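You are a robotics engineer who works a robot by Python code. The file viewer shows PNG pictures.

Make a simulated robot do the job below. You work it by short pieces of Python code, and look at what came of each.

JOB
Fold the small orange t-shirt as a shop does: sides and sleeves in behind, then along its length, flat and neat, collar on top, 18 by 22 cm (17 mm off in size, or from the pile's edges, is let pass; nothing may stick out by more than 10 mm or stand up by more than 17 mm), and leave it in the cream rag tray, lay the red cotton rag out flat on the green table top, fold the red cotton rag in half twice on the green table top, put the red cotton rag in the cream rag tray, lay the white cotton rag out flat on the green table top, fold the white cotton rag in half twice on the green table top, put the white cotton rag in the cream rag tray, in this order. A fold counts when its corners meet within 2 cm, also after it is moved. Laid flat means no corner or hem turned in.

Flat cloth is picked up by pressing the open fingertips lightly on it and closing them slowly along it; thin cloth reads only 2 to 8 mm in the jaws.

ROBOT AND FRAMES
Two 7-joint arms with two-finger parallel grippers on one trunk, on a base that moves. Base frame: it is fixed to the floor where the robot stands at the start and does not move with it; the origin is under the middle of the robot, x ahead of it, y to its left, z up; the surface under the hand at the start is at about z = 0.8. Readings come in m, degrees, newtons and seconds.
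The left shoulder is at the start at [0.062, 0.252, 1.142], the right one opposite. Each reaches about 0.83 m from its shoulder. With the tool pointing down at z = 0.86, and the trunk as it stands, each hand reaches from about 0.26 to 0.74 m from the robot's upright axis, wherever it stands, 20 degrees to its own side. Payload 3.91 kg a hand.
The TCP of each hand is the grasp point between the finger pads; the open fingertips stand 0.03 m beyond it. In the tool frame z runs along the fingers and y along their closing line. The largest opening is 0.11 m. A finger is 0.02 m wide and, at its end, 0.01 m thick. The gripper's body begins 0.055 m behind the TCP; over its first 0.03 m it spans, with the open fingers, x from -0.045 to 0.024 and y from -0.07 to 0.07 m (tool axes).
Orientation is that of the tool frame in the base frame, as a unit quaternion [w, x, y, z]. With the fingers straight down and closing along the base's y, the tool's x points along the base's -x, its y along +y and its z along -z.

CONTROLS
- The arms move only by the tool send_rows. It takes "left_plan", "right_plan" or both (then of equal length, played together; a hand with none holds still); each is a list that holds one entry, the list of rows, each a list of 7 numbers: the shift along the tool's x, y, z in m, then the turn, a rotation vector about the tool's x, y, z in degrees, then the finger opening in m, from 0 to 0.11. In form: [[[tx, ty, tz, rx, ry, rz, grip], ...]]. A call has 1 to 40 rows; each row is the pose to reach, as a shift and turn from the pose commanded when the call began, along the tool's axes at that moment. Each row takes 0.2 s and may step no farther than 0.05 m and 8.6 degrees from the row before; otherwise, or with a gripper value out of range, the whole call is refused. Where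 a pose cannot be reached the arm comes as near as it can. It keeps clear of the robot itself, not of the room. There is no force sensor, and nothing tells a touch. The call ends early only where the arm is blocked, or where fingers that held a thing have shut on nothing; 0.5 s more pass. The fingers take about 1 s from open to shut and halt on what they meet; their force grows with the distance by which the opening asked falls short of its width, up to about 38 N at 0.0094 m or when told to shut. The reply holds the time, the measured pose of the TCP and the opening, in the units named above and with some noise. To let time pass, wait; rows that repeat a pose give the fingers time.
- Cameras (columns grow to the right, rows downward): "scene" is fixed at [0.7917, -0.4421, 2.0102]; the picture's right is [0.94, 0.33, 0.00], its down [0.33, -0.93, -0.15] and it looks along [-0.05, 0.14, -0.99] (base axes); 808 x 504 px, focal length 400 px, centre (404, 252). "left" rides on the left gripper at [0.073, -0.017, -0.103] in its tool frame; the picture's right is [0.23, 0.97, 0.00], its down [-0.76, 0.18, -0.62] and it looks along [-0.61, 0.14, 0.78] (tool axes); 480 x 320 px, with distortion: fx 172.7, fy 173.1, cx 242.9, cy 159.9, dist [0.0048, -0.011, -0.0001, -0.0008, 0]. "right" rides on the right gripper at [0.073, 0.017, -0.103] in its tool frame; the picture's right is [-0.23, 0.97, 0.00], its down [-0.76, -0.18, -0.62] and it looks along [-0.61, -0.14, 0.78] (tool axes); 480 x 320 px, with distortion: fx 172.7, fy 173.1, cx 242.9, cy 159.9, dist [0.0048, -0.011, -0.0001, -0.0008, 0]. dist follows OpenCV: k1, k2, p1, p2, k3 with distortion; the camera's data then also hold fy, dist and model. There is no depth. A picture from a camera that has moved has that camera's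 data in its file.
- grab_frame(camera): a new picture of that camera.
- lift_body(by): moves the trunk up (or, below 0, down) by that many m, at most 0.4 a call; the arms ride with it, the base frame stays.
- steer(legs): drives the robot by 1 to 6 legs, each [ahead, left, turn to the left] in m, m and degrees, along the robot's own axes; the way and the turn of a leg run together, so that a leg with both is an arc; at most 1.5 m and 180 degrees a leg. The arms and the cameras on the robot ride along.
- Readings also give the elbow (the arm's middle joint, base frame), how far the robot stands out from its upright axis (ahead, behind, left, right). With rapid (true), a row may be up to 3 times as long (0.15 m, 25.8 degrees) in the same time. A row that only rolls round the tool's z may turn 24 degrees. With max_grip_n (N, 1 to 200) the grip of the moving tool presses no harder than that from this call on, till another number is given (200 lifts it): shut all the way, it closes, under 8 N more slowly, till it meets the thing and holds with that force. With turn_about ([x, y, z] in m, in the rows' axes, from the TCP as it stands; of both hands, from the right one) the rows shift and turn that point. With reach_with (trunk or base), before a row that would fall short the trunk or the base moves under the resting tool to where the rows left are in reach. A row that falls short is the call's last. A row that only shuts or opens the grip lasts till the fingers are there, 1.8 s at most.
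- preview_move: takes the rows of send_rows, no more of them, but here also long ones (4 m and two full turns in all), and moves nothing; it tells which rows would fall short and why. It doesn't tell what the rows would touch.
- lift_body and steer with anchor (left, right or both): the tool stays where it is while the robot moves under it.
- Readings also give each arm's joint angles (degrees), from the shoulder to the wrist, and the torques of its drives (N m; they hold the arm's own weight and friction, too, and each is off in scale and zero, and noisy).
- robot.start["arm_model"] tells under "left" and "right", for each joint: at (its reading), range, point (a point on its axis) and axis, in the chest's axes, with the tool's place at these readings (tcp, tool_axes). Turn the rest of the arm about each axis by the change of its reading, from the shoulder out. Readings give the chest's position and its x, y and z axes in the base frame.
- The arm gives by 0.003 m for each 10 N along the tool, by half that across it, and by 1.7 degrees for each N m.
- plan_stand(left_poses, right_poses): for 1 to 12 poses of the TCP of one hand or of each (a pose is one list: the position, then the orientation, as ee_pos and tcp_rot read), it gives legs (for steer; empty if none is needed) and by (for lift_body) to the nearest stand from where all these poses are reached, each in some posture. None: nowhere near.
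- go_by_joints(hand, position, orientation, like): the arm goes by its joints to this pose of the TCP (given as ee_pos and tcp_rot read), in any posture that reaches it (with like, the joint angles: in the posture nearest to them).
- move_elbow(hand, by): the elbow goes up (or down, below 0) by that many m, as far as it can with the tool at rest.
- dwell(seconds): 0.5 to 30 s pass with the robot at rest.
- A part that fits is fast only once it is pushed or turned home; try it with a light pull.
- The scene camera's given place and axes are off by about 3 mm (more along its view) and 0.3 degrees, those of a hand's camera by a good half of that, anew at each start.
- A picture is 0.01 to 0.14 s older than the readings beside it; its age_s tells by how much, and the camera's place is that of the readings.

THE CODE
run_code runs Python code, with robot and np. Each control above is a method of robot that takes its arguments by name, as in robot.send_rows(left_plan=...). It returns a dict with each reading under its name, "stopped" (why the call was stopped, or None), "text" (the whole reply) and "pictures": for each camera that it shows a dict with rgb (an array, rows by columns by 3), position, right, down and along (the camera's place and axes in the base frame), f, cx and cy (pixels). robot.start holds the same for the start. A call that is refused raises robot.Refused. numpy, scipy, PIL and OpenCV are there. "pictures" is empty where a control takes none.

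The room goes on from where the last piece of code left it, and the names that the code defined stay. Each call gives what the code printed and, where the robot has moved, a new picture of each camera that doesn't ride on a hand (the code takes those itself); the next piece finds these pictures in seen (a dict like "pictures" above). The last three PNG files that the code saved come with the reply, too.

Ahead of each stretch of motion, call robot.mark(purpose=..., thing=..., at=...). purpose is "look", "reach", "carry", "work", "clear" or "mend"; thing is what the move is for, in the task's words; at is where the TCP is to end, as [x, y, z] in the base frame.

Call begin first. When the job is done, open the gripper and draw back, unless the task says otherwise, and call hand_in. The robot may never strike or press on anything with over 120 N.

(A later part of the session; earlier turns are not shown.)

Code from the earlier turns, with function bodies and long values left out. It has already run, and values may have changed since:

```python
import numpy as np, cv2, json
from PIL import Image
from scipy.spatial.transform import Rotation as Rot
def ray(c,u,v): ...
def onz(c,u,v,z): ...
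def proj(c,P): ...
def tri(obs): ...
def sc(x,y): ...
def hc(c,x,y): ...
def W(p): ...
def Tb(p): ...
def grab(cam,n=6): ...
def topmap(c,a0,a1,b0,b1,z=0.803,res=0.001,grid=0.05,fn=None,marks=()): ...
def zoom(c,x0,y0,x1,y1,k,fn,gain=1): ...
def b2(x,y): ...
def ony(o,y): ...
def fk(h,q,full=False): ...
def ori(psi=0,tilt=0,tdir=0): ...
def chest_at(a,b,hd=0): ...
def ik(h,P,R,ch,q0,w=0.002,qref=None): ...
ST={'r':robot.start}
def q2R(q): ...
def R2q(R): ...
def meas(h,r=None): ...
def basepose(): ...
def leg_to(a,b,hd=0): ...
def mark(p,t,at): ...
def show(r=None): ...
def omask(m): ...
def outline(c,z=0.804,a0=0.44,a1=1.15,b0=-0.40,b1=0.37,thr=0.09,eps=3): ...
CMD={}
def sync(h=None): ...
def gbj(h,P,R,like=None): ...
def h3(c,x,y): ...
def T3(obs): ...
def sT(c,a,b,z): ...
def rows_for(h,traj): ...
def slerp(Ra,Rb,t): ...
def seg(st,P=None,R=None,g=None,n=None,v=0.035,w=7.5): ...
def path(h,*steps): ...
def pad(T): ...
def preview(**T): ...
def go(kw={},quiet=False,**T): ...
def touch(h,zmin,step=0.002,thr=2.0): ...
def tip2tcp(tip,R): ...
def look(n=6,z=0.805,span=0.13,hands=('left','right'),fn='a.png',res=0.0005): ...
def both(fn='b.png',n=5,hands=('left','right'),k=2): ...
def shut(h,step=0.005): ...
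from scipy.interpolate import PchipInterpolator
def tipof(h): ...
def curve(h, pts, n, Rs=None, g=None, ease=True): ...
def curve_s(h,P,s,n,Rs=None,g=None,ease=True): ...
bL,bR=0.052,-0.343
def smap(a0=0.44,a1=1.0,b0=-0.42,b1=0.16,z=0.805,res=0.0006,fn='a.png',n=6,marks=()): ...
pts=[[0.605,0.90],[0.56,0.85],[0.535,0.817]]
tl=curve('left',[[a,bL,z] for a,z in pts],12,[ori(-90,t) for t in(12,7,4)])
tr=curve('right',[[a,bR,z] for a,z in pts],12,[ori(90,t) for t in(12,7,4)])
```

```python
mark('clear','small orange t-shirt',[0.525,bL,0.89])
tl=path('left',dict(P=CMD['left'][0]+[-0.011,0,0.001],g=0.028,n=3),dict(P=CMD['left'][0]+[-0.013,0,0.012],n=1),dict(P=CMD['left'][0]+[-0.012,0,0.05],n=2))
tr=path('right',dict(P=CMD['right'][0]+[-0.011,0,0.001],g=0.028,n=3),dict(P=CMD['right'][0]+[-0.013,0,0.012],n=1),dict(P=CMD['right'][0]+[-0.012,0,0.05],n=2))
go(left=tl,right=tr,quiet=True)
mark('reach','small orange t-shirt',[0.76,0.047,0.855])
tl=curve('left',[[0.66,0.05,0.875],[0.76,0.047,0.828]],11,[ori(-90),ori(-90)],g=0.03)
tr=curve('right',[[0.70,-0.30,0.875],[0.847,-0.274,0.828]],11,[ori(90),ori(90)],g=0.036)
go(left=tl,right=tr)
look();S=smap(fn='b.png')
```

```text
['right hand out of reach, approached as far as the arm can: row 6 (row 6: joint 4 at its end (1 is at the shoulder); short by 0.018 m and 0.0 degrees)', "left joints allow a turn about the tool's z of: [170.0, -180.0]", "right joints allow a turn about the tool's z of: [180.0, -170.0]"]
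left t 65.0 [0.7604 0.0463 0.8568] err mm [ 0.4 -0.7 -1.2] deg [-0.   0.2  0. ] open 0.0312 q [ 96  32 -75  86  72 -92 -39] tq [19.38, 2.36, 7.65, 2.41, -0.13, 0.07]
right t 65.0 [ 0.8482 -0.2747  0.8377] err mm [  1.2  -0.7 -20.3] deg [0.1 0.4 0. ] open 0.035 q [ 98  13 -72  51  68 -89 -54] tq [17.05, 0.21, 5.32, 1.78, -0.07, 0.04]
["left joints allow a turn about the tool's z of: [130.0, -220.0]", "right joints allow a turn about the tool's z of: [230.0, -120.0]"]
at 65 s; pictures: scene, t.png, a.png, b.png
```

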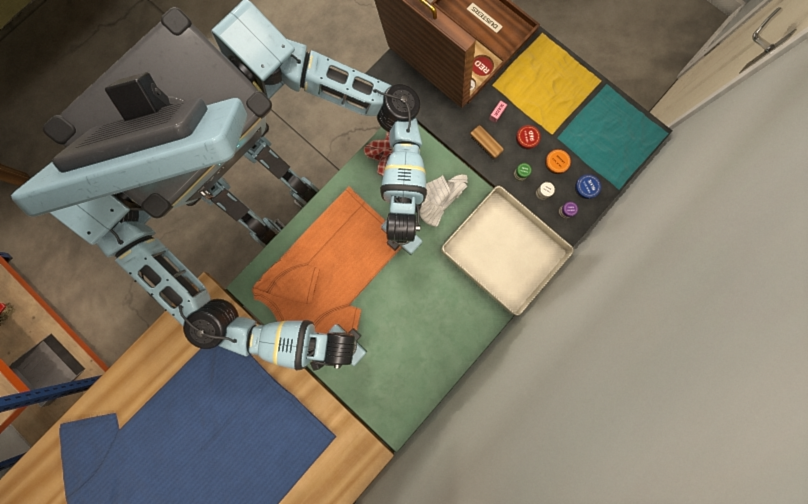

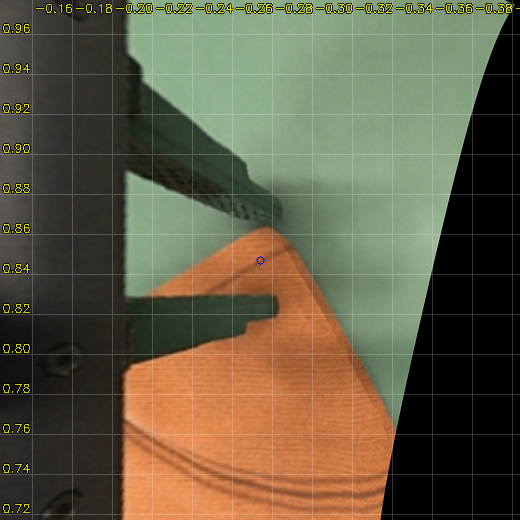

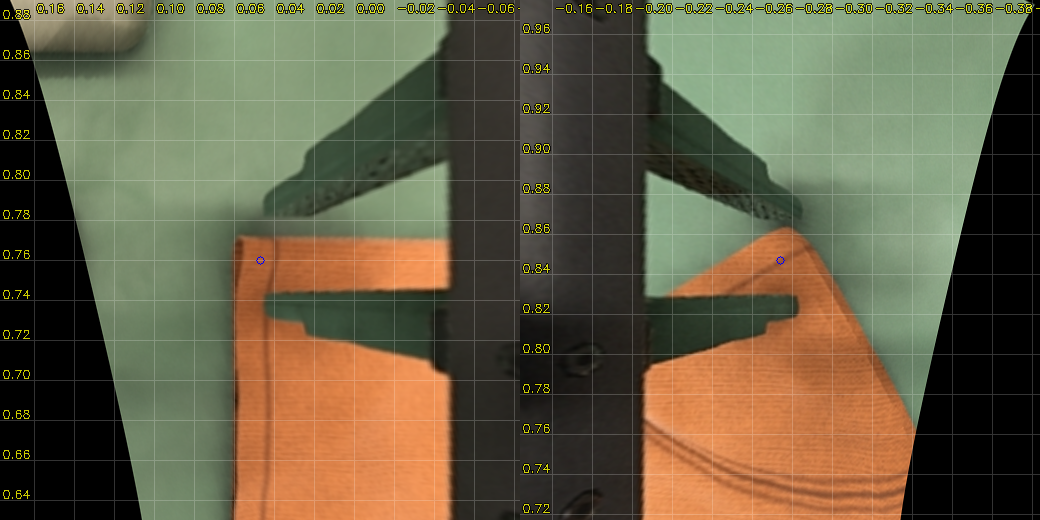

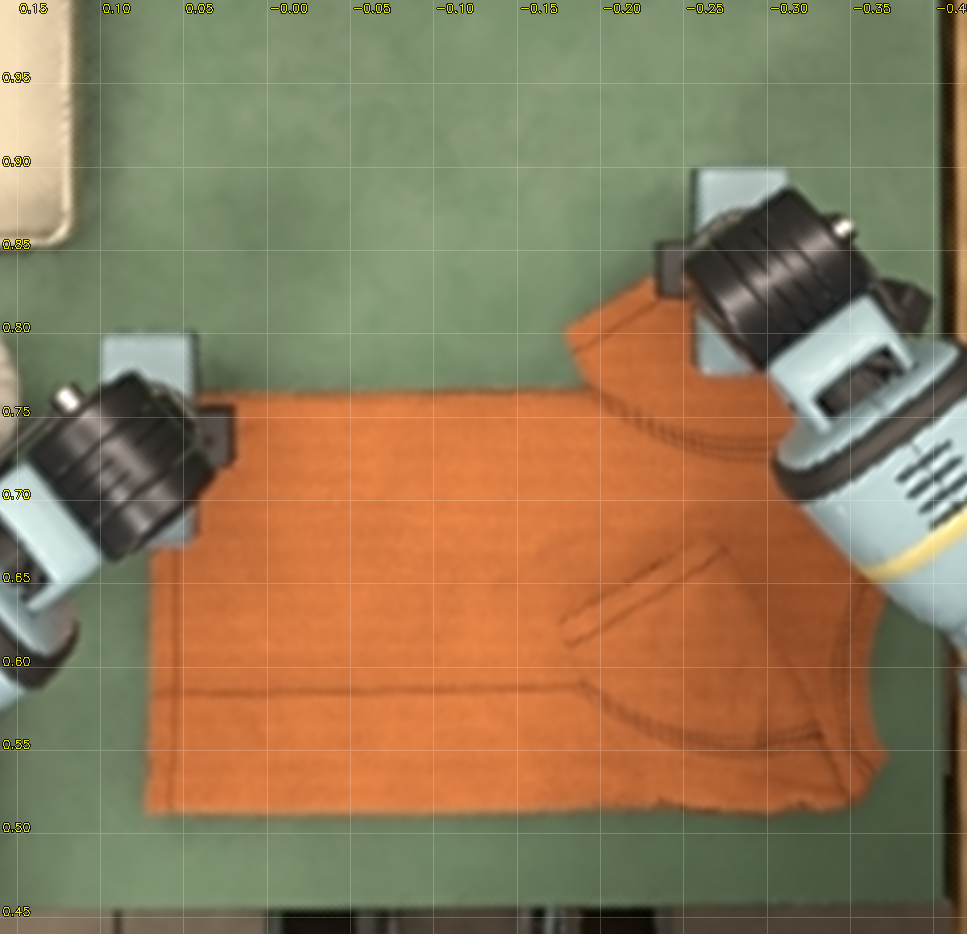

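```python
def go(kw={},quiet=False,**T):
    T,n=pad(T)
    for i in range(0,n,40):
        r=robot.send_rows(**{h+'_plan':[rows_for(h,t[i:i+40])] for h,t in T.items()},**kw); ST['r']=r
        for h,t in T.items(): e=t[i:i+40][-1]; CMD[h]=[np.array(e[0],float),e[1],e[2]]
        extra=[l for l in r['text'].split('\n') if not any(l.startswith(k) for k in('time','left_','right_','trunk travel','robot x','stands','chest','left joints allow','right joints allow'))]
        if r['stopped'] or extra:
            print('NOTE',r['stopped'],extra)
            if r['stopped'] or any('out of reach' in l or 'short' in l for l in extra):
                sync(); show(); return False
    for h in T:
        p,R=meas(h)
        if not quiet or np.linalg.norm(p-CMD[h][0])>0.005: print(h,'t',r['time'],'tip',(p+0.03*R[:,2]).round(4),'err mm',((p-CMD[h][0])*1000).round(1),'deg',np.degrees(Rot.from_matrix(R@CMD[h][1].T).as_rotvec()).round(1),'open',r[h+'_opening'],'q',np.round(r[h+'_joint angles']).astype(int),'tq',r[h+'_joint torques'][:4])
    return True
sync('right')
go(left=path('left',dict(P=[0.760,0.047,0.831],R=ori(-90),n=3)),right=path('right',dict(P=[0.848,-0.275,0.831],R=ori(90),n=3)))
def shut(h,n=6,dP=(0,0,0.0015)):
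    return path(h,dict(P=CMD[h][0]+np.array(dP),g=0.0,n=n),dict(n=2))
go(left=shut('left'),right=shut('right'))
cs=both(k=3)
```

```text
left t 65.9 tip [0.76   0.047  0.8052] err mm [ 0.1 -0.   4.2] deg [-0.   0.2  0. ] open 0.031 q [ 94  31 -76  84  71 -90 -40] tq [14.47, 1.58, 4.74, 1.6]
right t 65.9 tip [ 0.8482 -0.2741  0.8049] err mm [0.1 1.  3.9] deg [-0.2 -0.1  0. ] open 0.035 q [ 98  13 -72  51  67 -89 -54] tq [14.19, -0.88, 3.92, 0.75]
left t 78.1 tip [0.7598 0.0463 0.8054] err mm [-0.2 -0.7  2.9] deg [-0.1  0.1  0.1] open 0.0029 q [ 94  31 -76  85  71 -90 -39] tq [16.41, 2.2, 5.41, 1.39]
right t 78.1 tip [ 0.8473 -0.2742  0.805 ] err mm [-0.7  0.8  2.5] deg [0.2 0.  0.3] open 0.0024 q [ 98  13 -72  52  67 -89 -54] tq [15.59, 0.74, 4.45, 0.84]
at 78 s; pictures: scene, b.png
```

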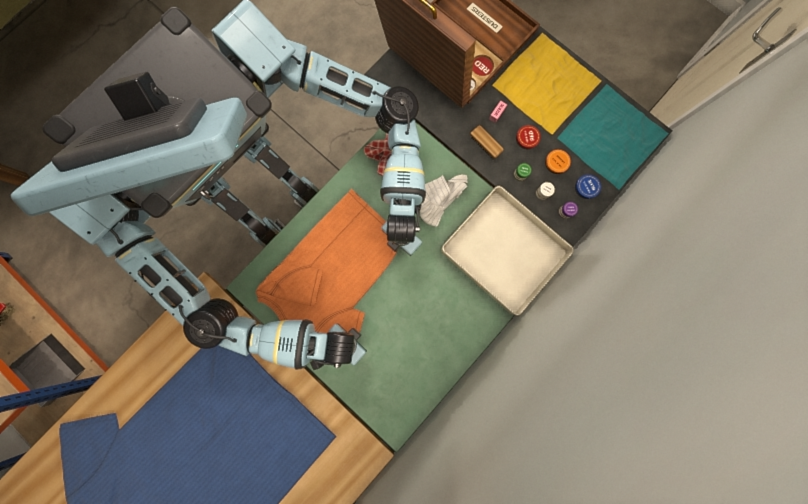

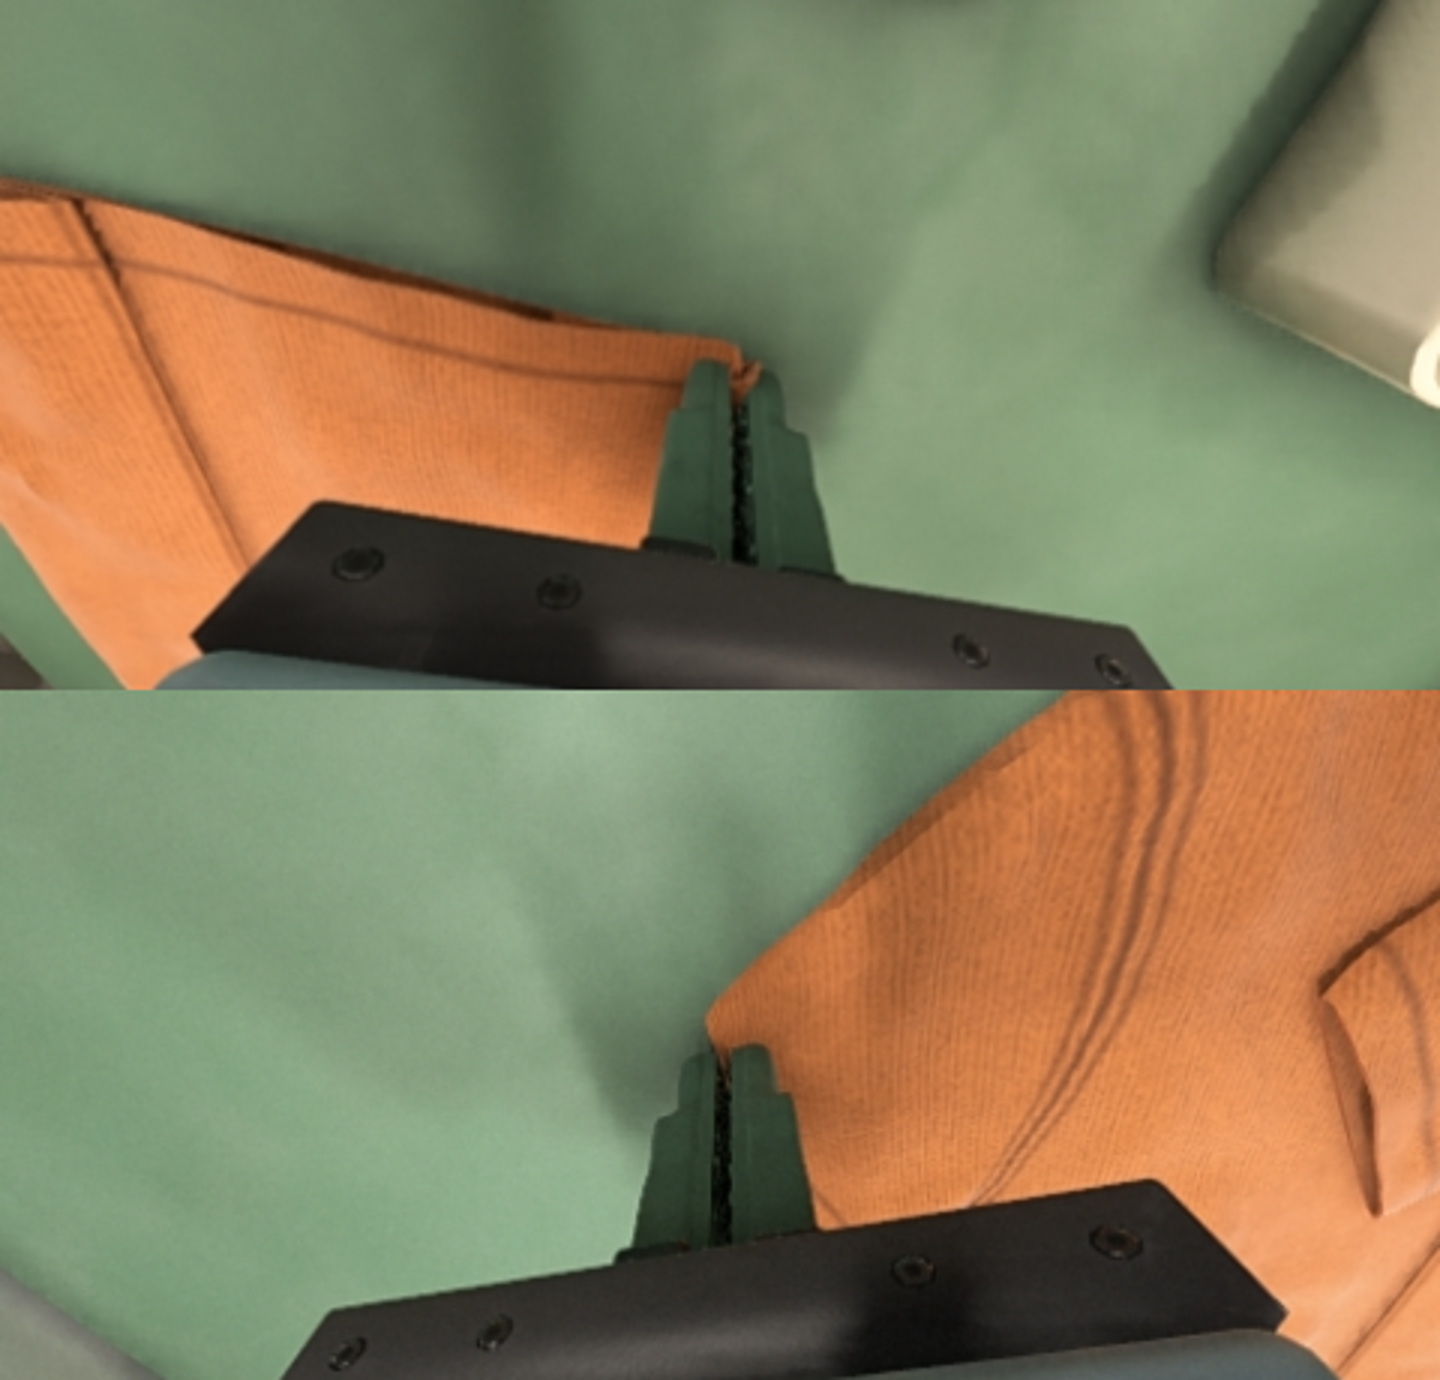

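```python
S=smap()
def edges_a(c,bs,z=0.806,a0=0.46,a1=1.0,thr=0.09):
    out=[]
    for b in bs:
        A=np.arange(a0,a1,0.0005); vals=0
        for db in(-0.004,0,0.004):
            uv=proj(c,W(np.stack([A,np.full_like(A,b+db),np.full_like(A,z)],-1))).astype(np.float32)
            vals=vals+cv2.remap(c['rgb'],uv[None,:,0],uv[None,:,1],cv2.INTER_LINEAR)[0].astype(float)/3
        k=omask(vals)>thr; i=np.where(k)[0]
        out.append((b,A[i[0]].round(4),A[i[-1]].round(4)) if len(i) else None)
    return out
for e in edges_a(S,[0.06,0.03,0,-0.05,-0.1,-0.15,-0.2,-0.25,-0.3,-0.33]): print(e)
```

```text
(0.06, np.float64(0.5235), np.float64(0.676))
(0.03, np.float64(0.523), np.float64(0.7255))
(0, np.float64(0.5225), np.float64(0.7695))
(-0.05, np.float64(0.522), np.float64(0.775))
(-0.1, np.float64(0.522), np.float64(0.7785))
(-0.15, np.float64(0.523), np.float64(0.7805))
(-0.2, np.float64(0.5245), np.float64(0.8305))
(-0.25, np.float64(0.525), np.float64(0.835))
(-0.3, np.float64(0.5235), np.float64(0.7715))
(-0.33, np.float64(0.5245), np.float64(0.683))
at 78 s; pictures: a.png
```

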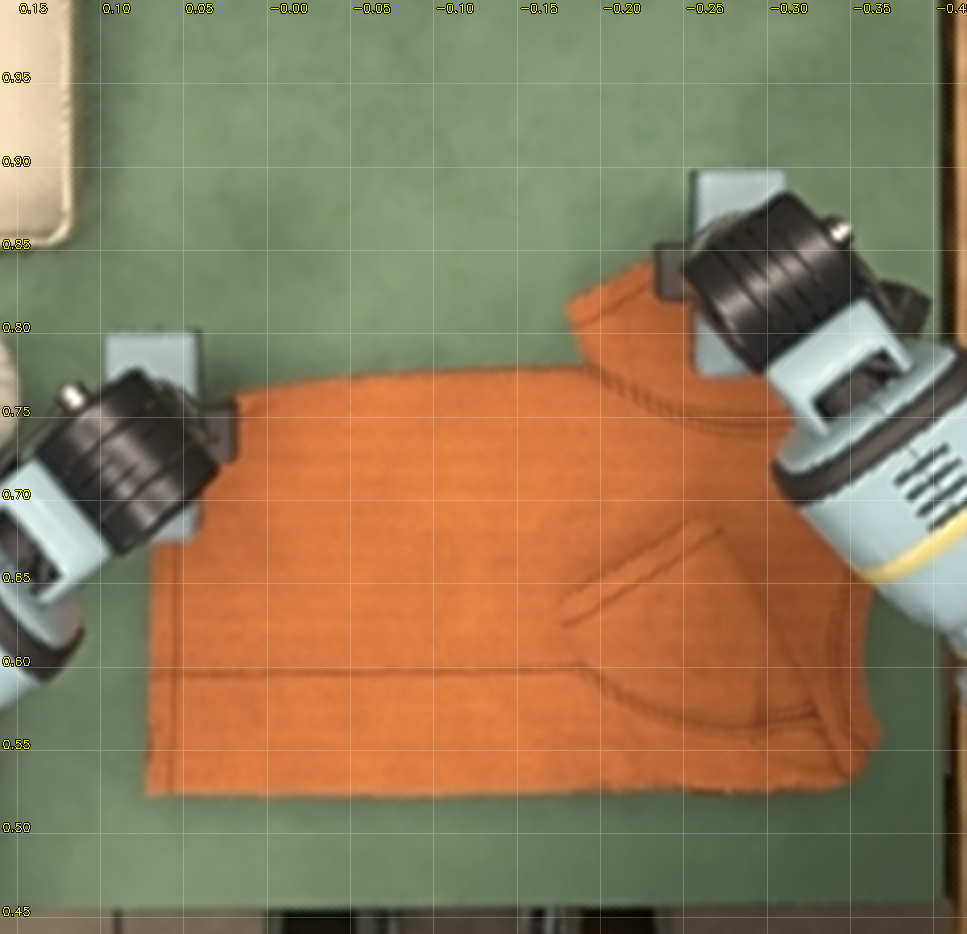

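```python
def arc(h,end,n,k=0.92,R=None,t1=1.0,z0=0.805):
    p0=tipof(h).copy();p0[2]=max(p0[2],z0);e=np.array(end,float);c=(p0+e)/2;r=np.linalg.norm((e-p0)[:2])/2;R0_=CMD[h][1];out=[]
    for t in np.arange(1,n+1)/n*t1:
        th=np.pi*t;s=(1-np.cos(th))/2;p=p0+(e-p0)*s;p[2]+=k*r*np.sin(th);Rr=R0_ if R is None else slerp(R0_,R,t)
        out.append([p-0.03*Rr[:,2],Rr,CMD[h][2]])
    return out
tl=arc('left',[0.671,0.047,0.818],18,k=0.95);tr=arc('right',[0.581,-0.274,0.824],18,k=0.9,R=ori(90,5))
preview(left=tl,right=tr)
mark('work','small orange t-shirt',tr[-1][0])
go(left=tl,right=tr)
cs=both(k=2);S=smap()
for e in edges_a(S,[0.03,0,-0.05,-0.1,-0.15,-0.2,-0.25,-0.3,-0.33]): print(e)
```

```text
every row is in reach
left t 82.1 tip [0.6708 0.0469 0.8174] err mm [-0.2 -0.2 -0.6] deg [0.1 0.1 0.1] open 0.0029 q [ 90  40 -75 108  70 -94 -26] tq [16.87, 2.62, 7.5, 2.42]
right t 82.1 tip [ 0.5804 -0.2732  0.8243] err mm [-0.7  0.8  0.3] deg [-0.  -0.2  0. ] open 0.0024 q [ 93  40 -84 129  65 -93  -3] tq [10.8, 1.36, 6.44, 1.14]
(0.03, np.float64(0.523), np.float64(0.704))
(0, np.float64(0.523), np.float64(0.706))
(-0.05, np.float64(0.5225), np.float64(0.7065))
(-0.1, np.float64(0.522), np.float64(0.703))
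(-0.15, np.float64(0.523), np.float64(0.701))
(-0.2, np.float64(0.524), np.float64(0.701))
(-0.25, np.float64(0.542), np.float64(0.701))
(-0.3, np.float64(0.592), np.float64(0.6975))
(-0.33, np.float64(0.5235), np.float64(0.6945))
at 82 s; pictures: scene, b.png, a.png
```

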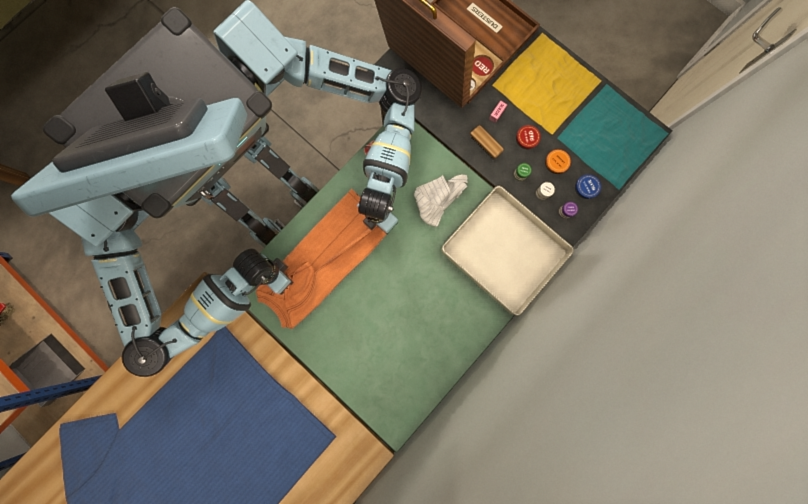

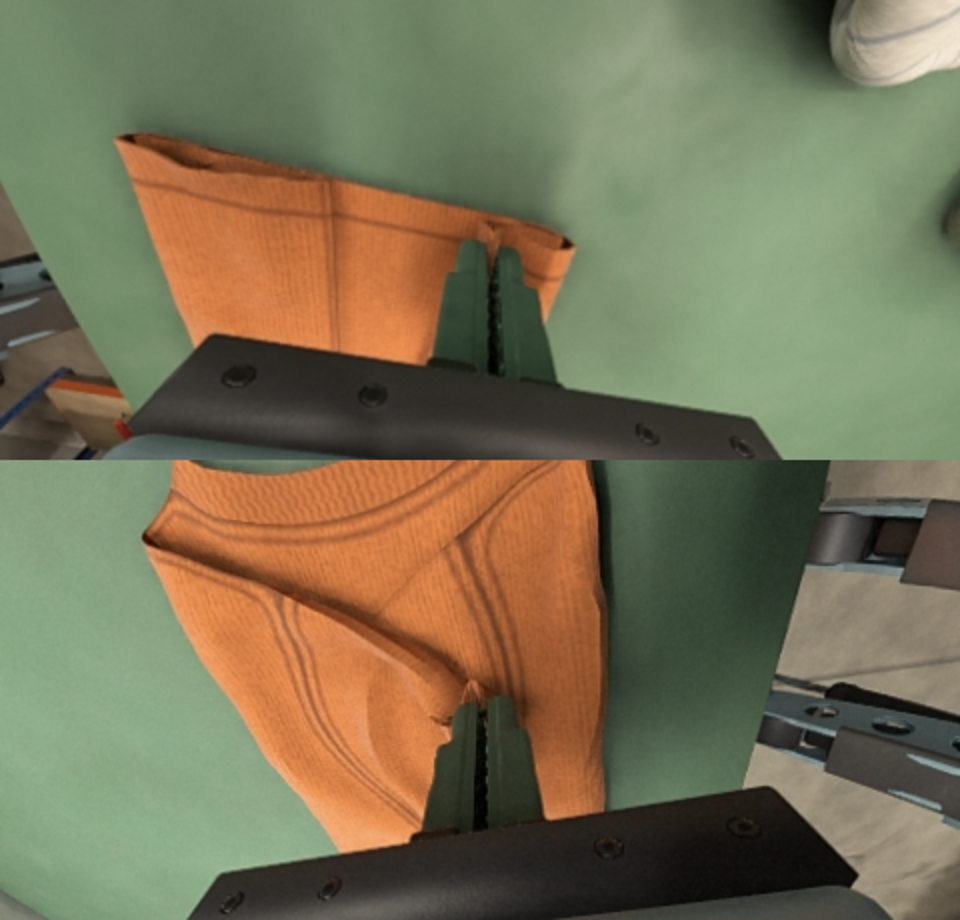

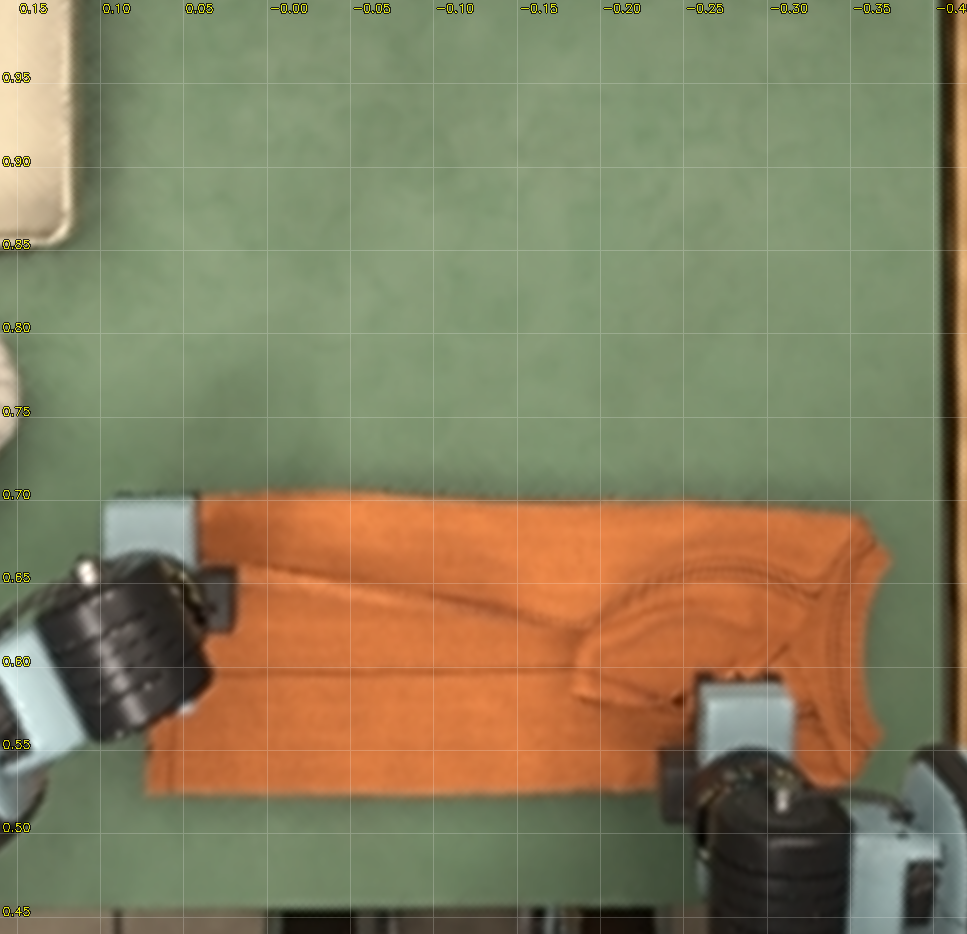

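```python
mark('clear','small orange t-shirt',CMD['right'][0]+[-0.02,0,0.0])
tl=path('left',dict(P=CMD['left'][0]+[-0.002,0,0],n=1),dict(P=CMD['left'][0]+[-0.017,0,0.001],g=0.036,n=3))
tr=path('right',dict(P=CMD['right'][0]+[-0.007,0,0],n=1),dict(P=CMD['right'][0]+[-0.023,0,0.001],g=0.04,R=ori(90,0),n=3))
go(left=tl,right=tr)
cs=both(k=3);S=smap()
```

```text
left t 83.4 tip [0.6544 0.0461 0.8182] err mm [ 0.4 -1.  -0.8] deg [ 0.1 -0.1  0.3] open 0.0362 q [ 90  42 -76 112  70 -94 -23] tq [16.42, 2.29, 7.48, 3.33]
right t 83.4 tip [ 0.5554 -0.2741  0.8241] err mm [-0.   0.1 -0.8] deg [-0.5 -0.1  0. ] open 0.0398 q [ 92  40 -84 130  69 -95  -2] tq [11.13, 1.3, 6.42, 1.55]
at 83 s; pictures: scene, b.png, a.png
```

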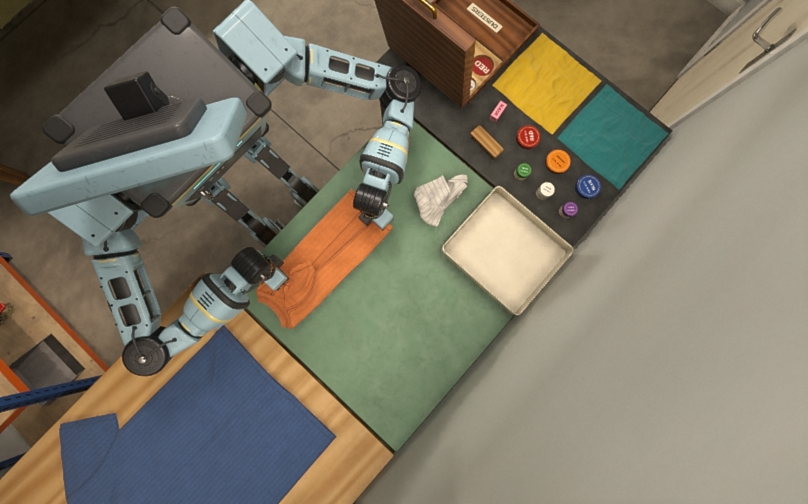

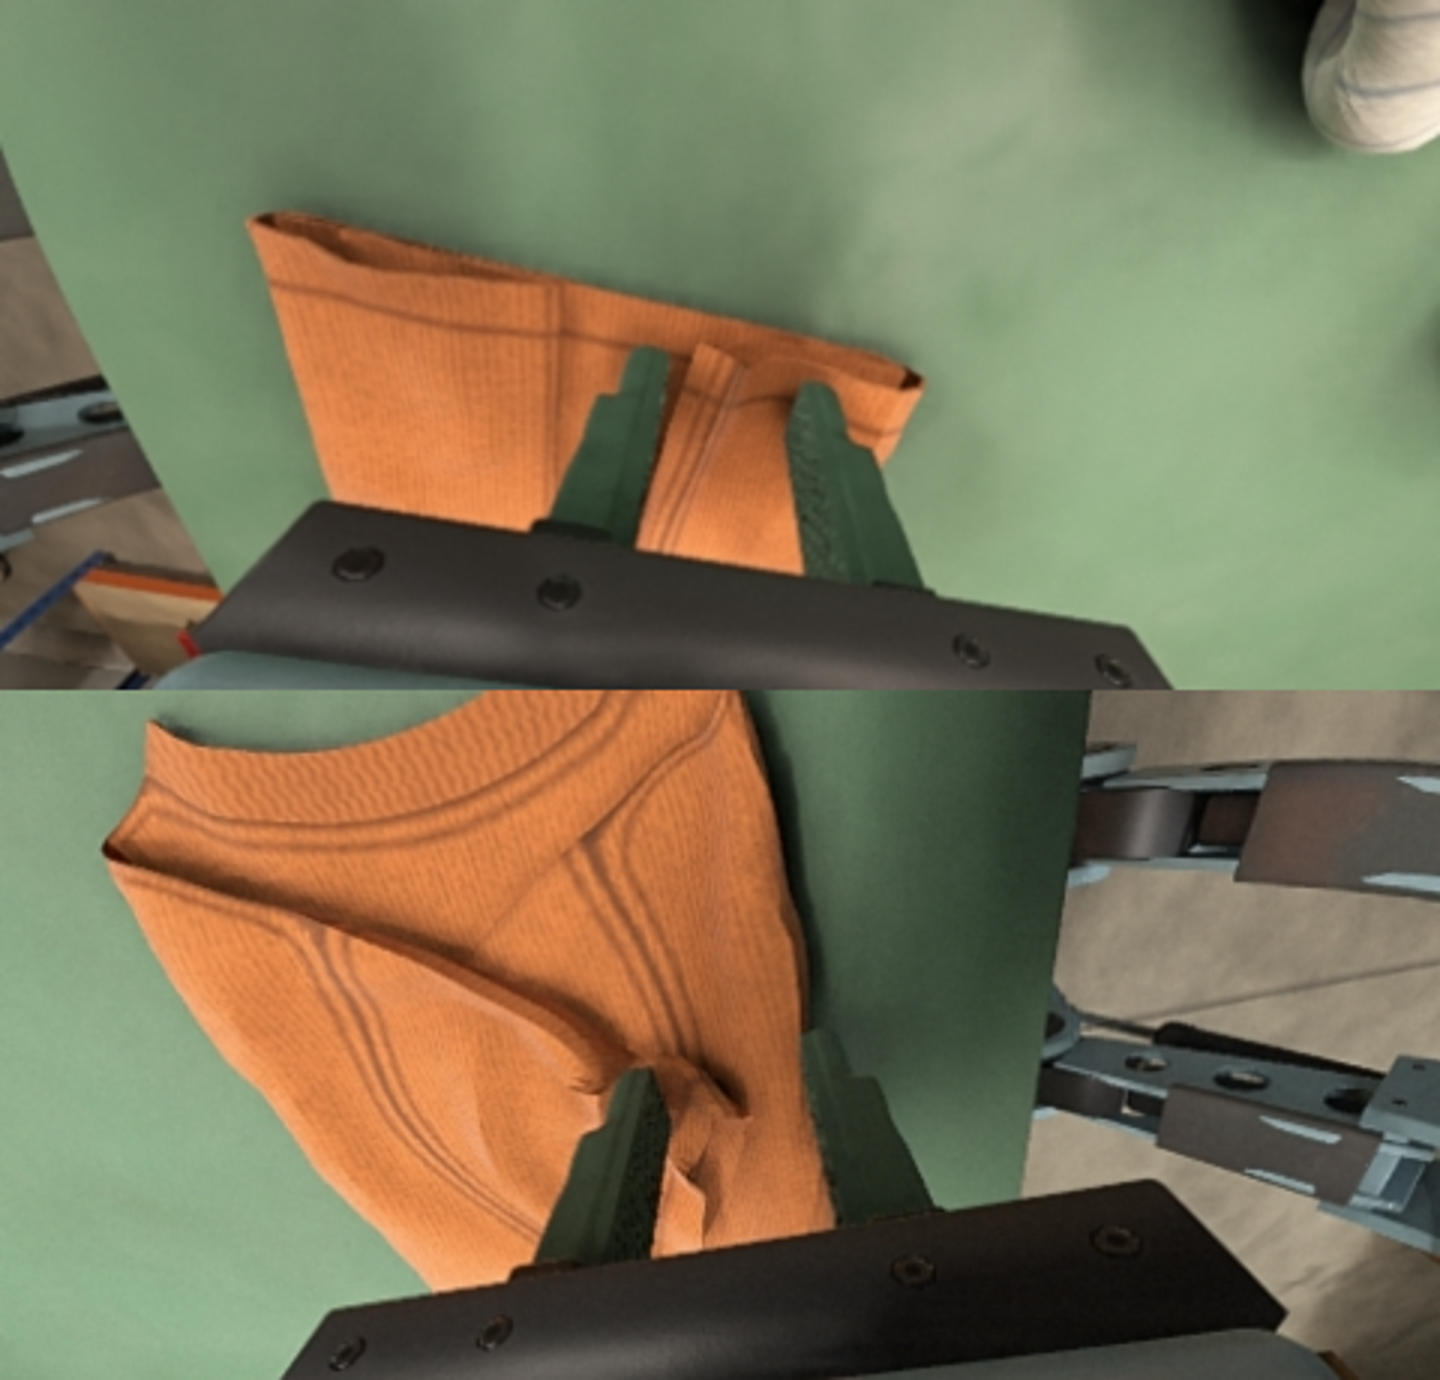

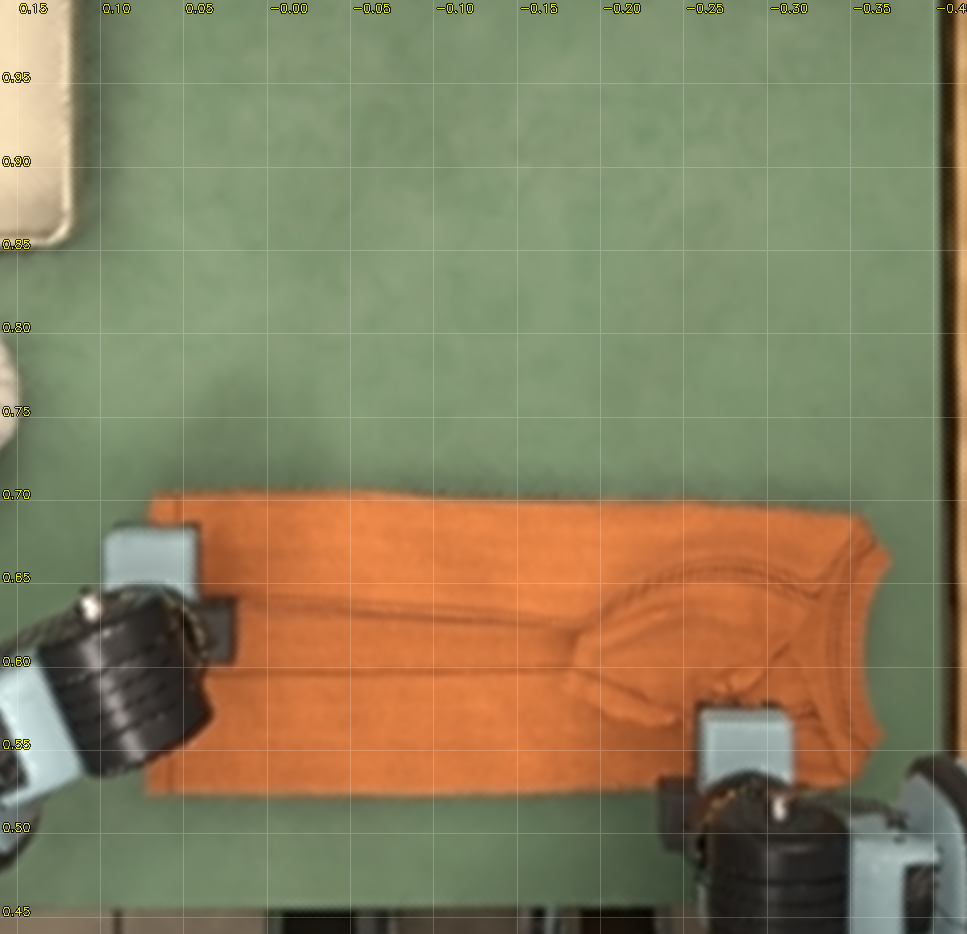

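```python
mark('clear','small orange t-shirt',[0.575,-0.275,0.90])
go(left=path('left',dict(P=[0.66,0.05,0.895],n=3)),right=path('right',dict(P=[0.556,-0.274,0.872],n=1),dict(P=[0.575,-0.275,0.895],n=2)))
cs=both(k=3);S=smap()
```

```text
left t 84.4 tip [0.66   0.0495 0.864 ] err mm [-0.  -0.5 -1. ] deg [0.  0.  0.1] open 0.0362 q [ 94  42 -73 113  75 -98 -23] tq [16.66, 2.07, 7.6, 1.8]
right t 84.4 tip [ 0.5747 -0.2745  0.8651] err mm [-0.4  0.6  0.1] deg [-0.3 -0.2  0. ] open 0.0398 q [ 96  40 -80 129  76 -98  -3] tq [11.38, 0.46, 6.68, 1.16]
at 84 s; pictures: scene, b.png, a.png
```

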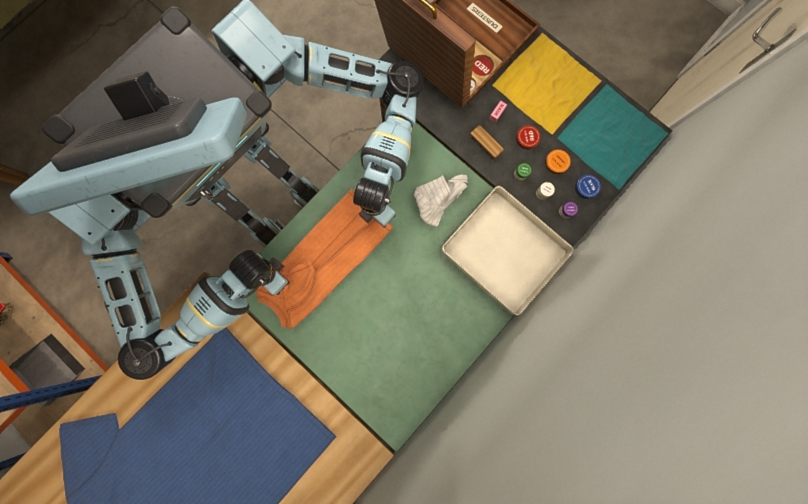

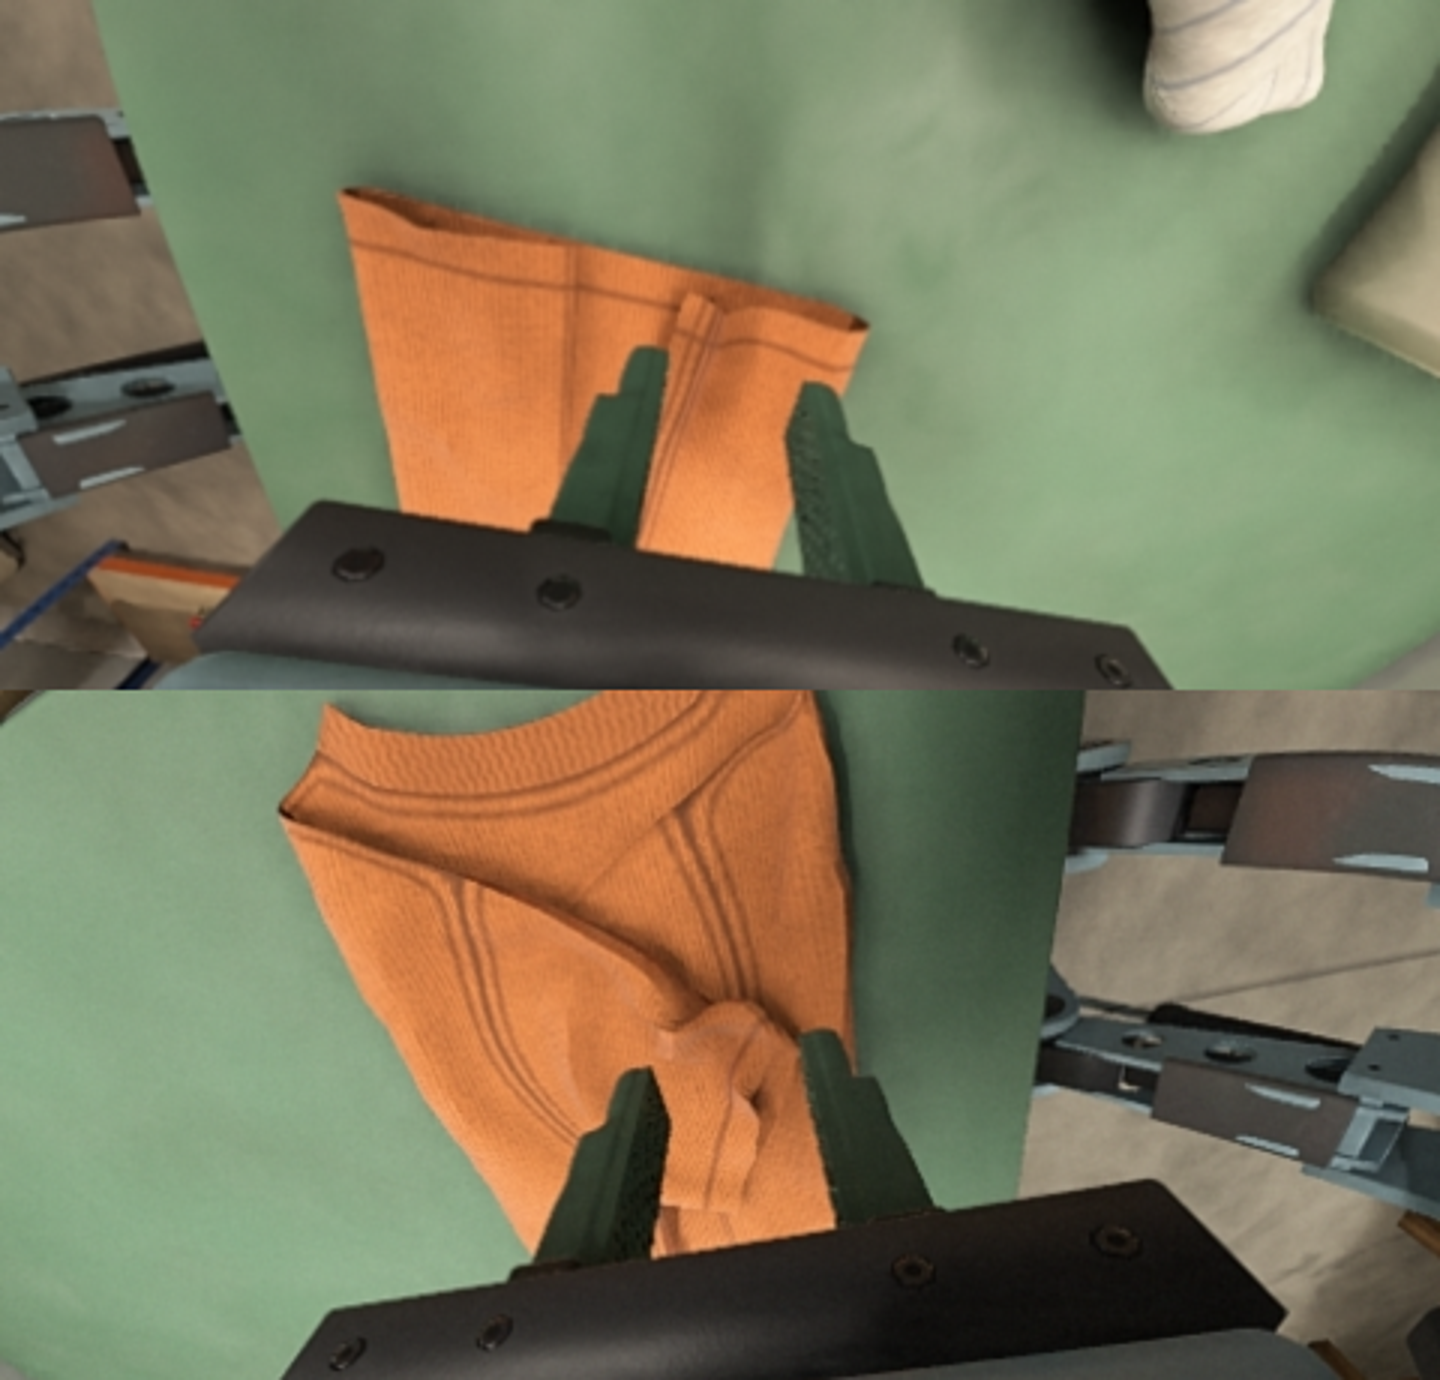

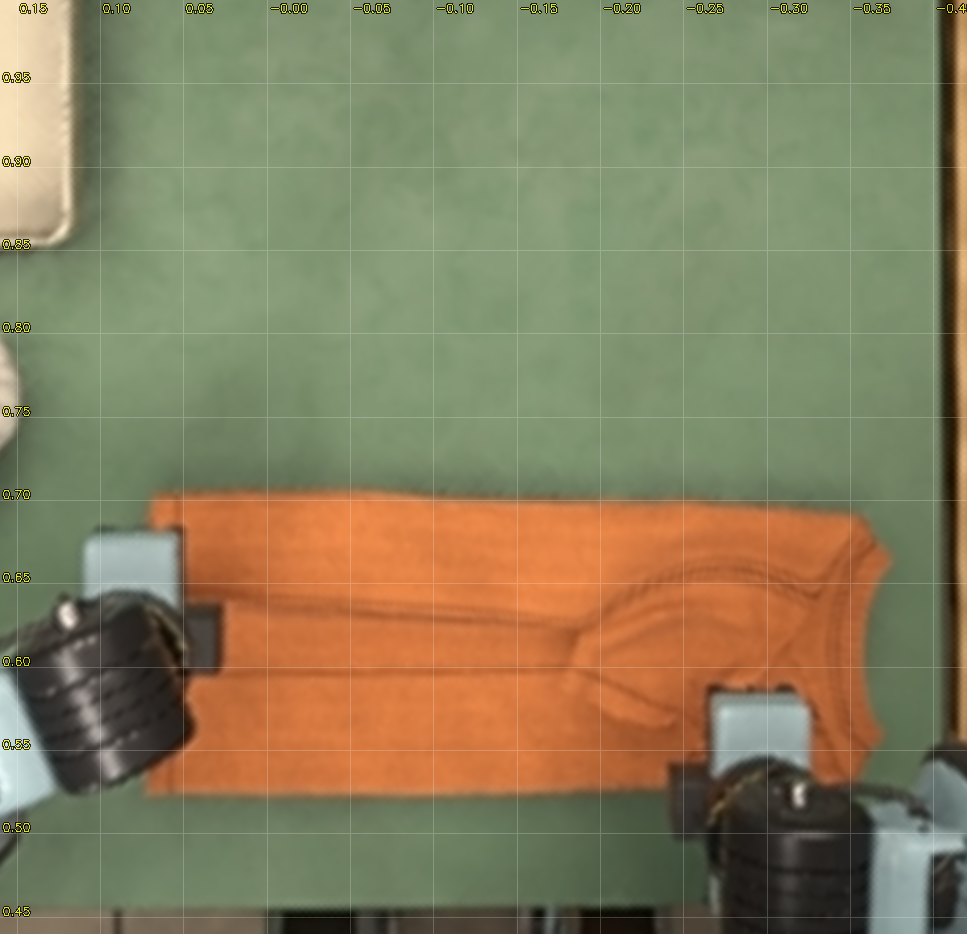

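```python
c=grab('right',12)
topmap(c,0.50,0.73,-0.40,-0.13,z=0.815,res=0.0003,grid=0.02,fn='a.png')
S=grab('scene',20);m=topmap(S,0.50,0.73,-0.40,-0.13,z=0.815,res=0.0003,grid=0)
g=m[...,0].astype(float);Image.fromarray(np.clip((g-150)*2.8,0,255).astype(np.uint8)).save('b.png')
```

```text
at 84 s; pictures: a.png, b.png
```

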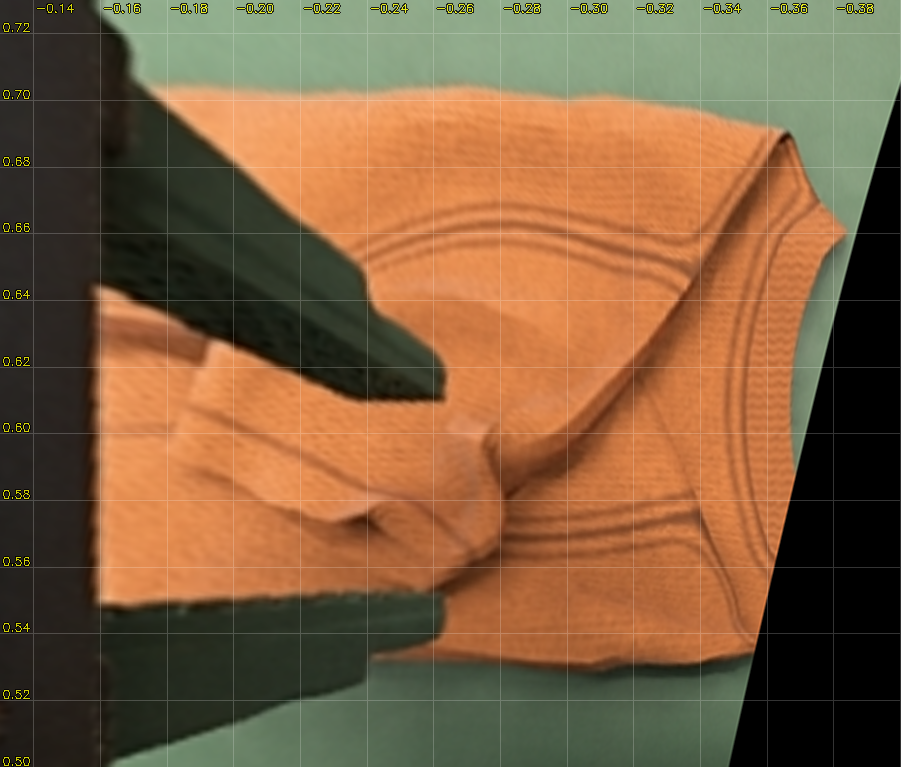

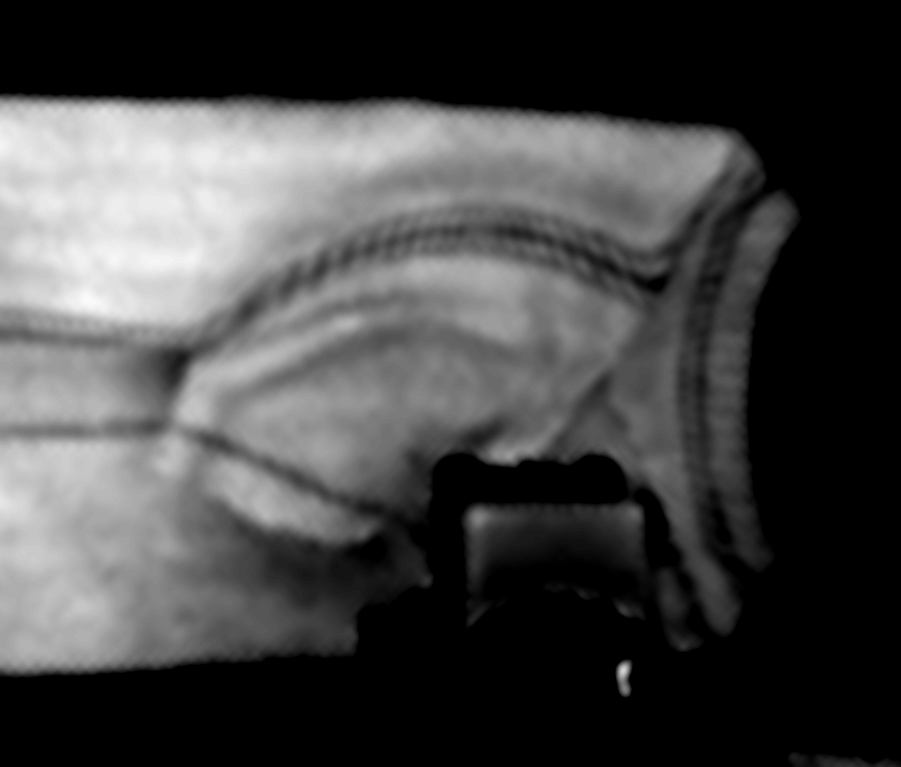

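```python
mark('mend','small orange t-shirt',[0.548,-0.277,0.846])
go(right=path('right',dict(P=[0.618,-0.272,0.866],g=0.002,n=4),dict(P=[0.612,-0.272,0.8465],n=2),dict(P=[0.552,-0.277,0.8455],n=7),dict(P=[0.552,-0.277,0.87],n=2),dict(P=[0.575,-0.275,0.895],g=0.04,n=2)))
c=grab('right',8);zoom(c,0,0,480,230,3,'b.png')
topmap(c,0.50,0.73,-0.40,-0.13,z=0.815,res=0.0003,grid=0.02,fn='a.png')
```

```text
right t 88.3 tip [ 0.5754 -0.274   0.8649] err mm [ 0.5  1.  -0.1] deg [-0.1  0.2  0. ] open 0.0401 q [ 96  40 -79 128  76 -98  -4] tq [11.6, 0.89, 6.53, 0.65]
at 88 s; pictures: scene, b.png, a.png
```

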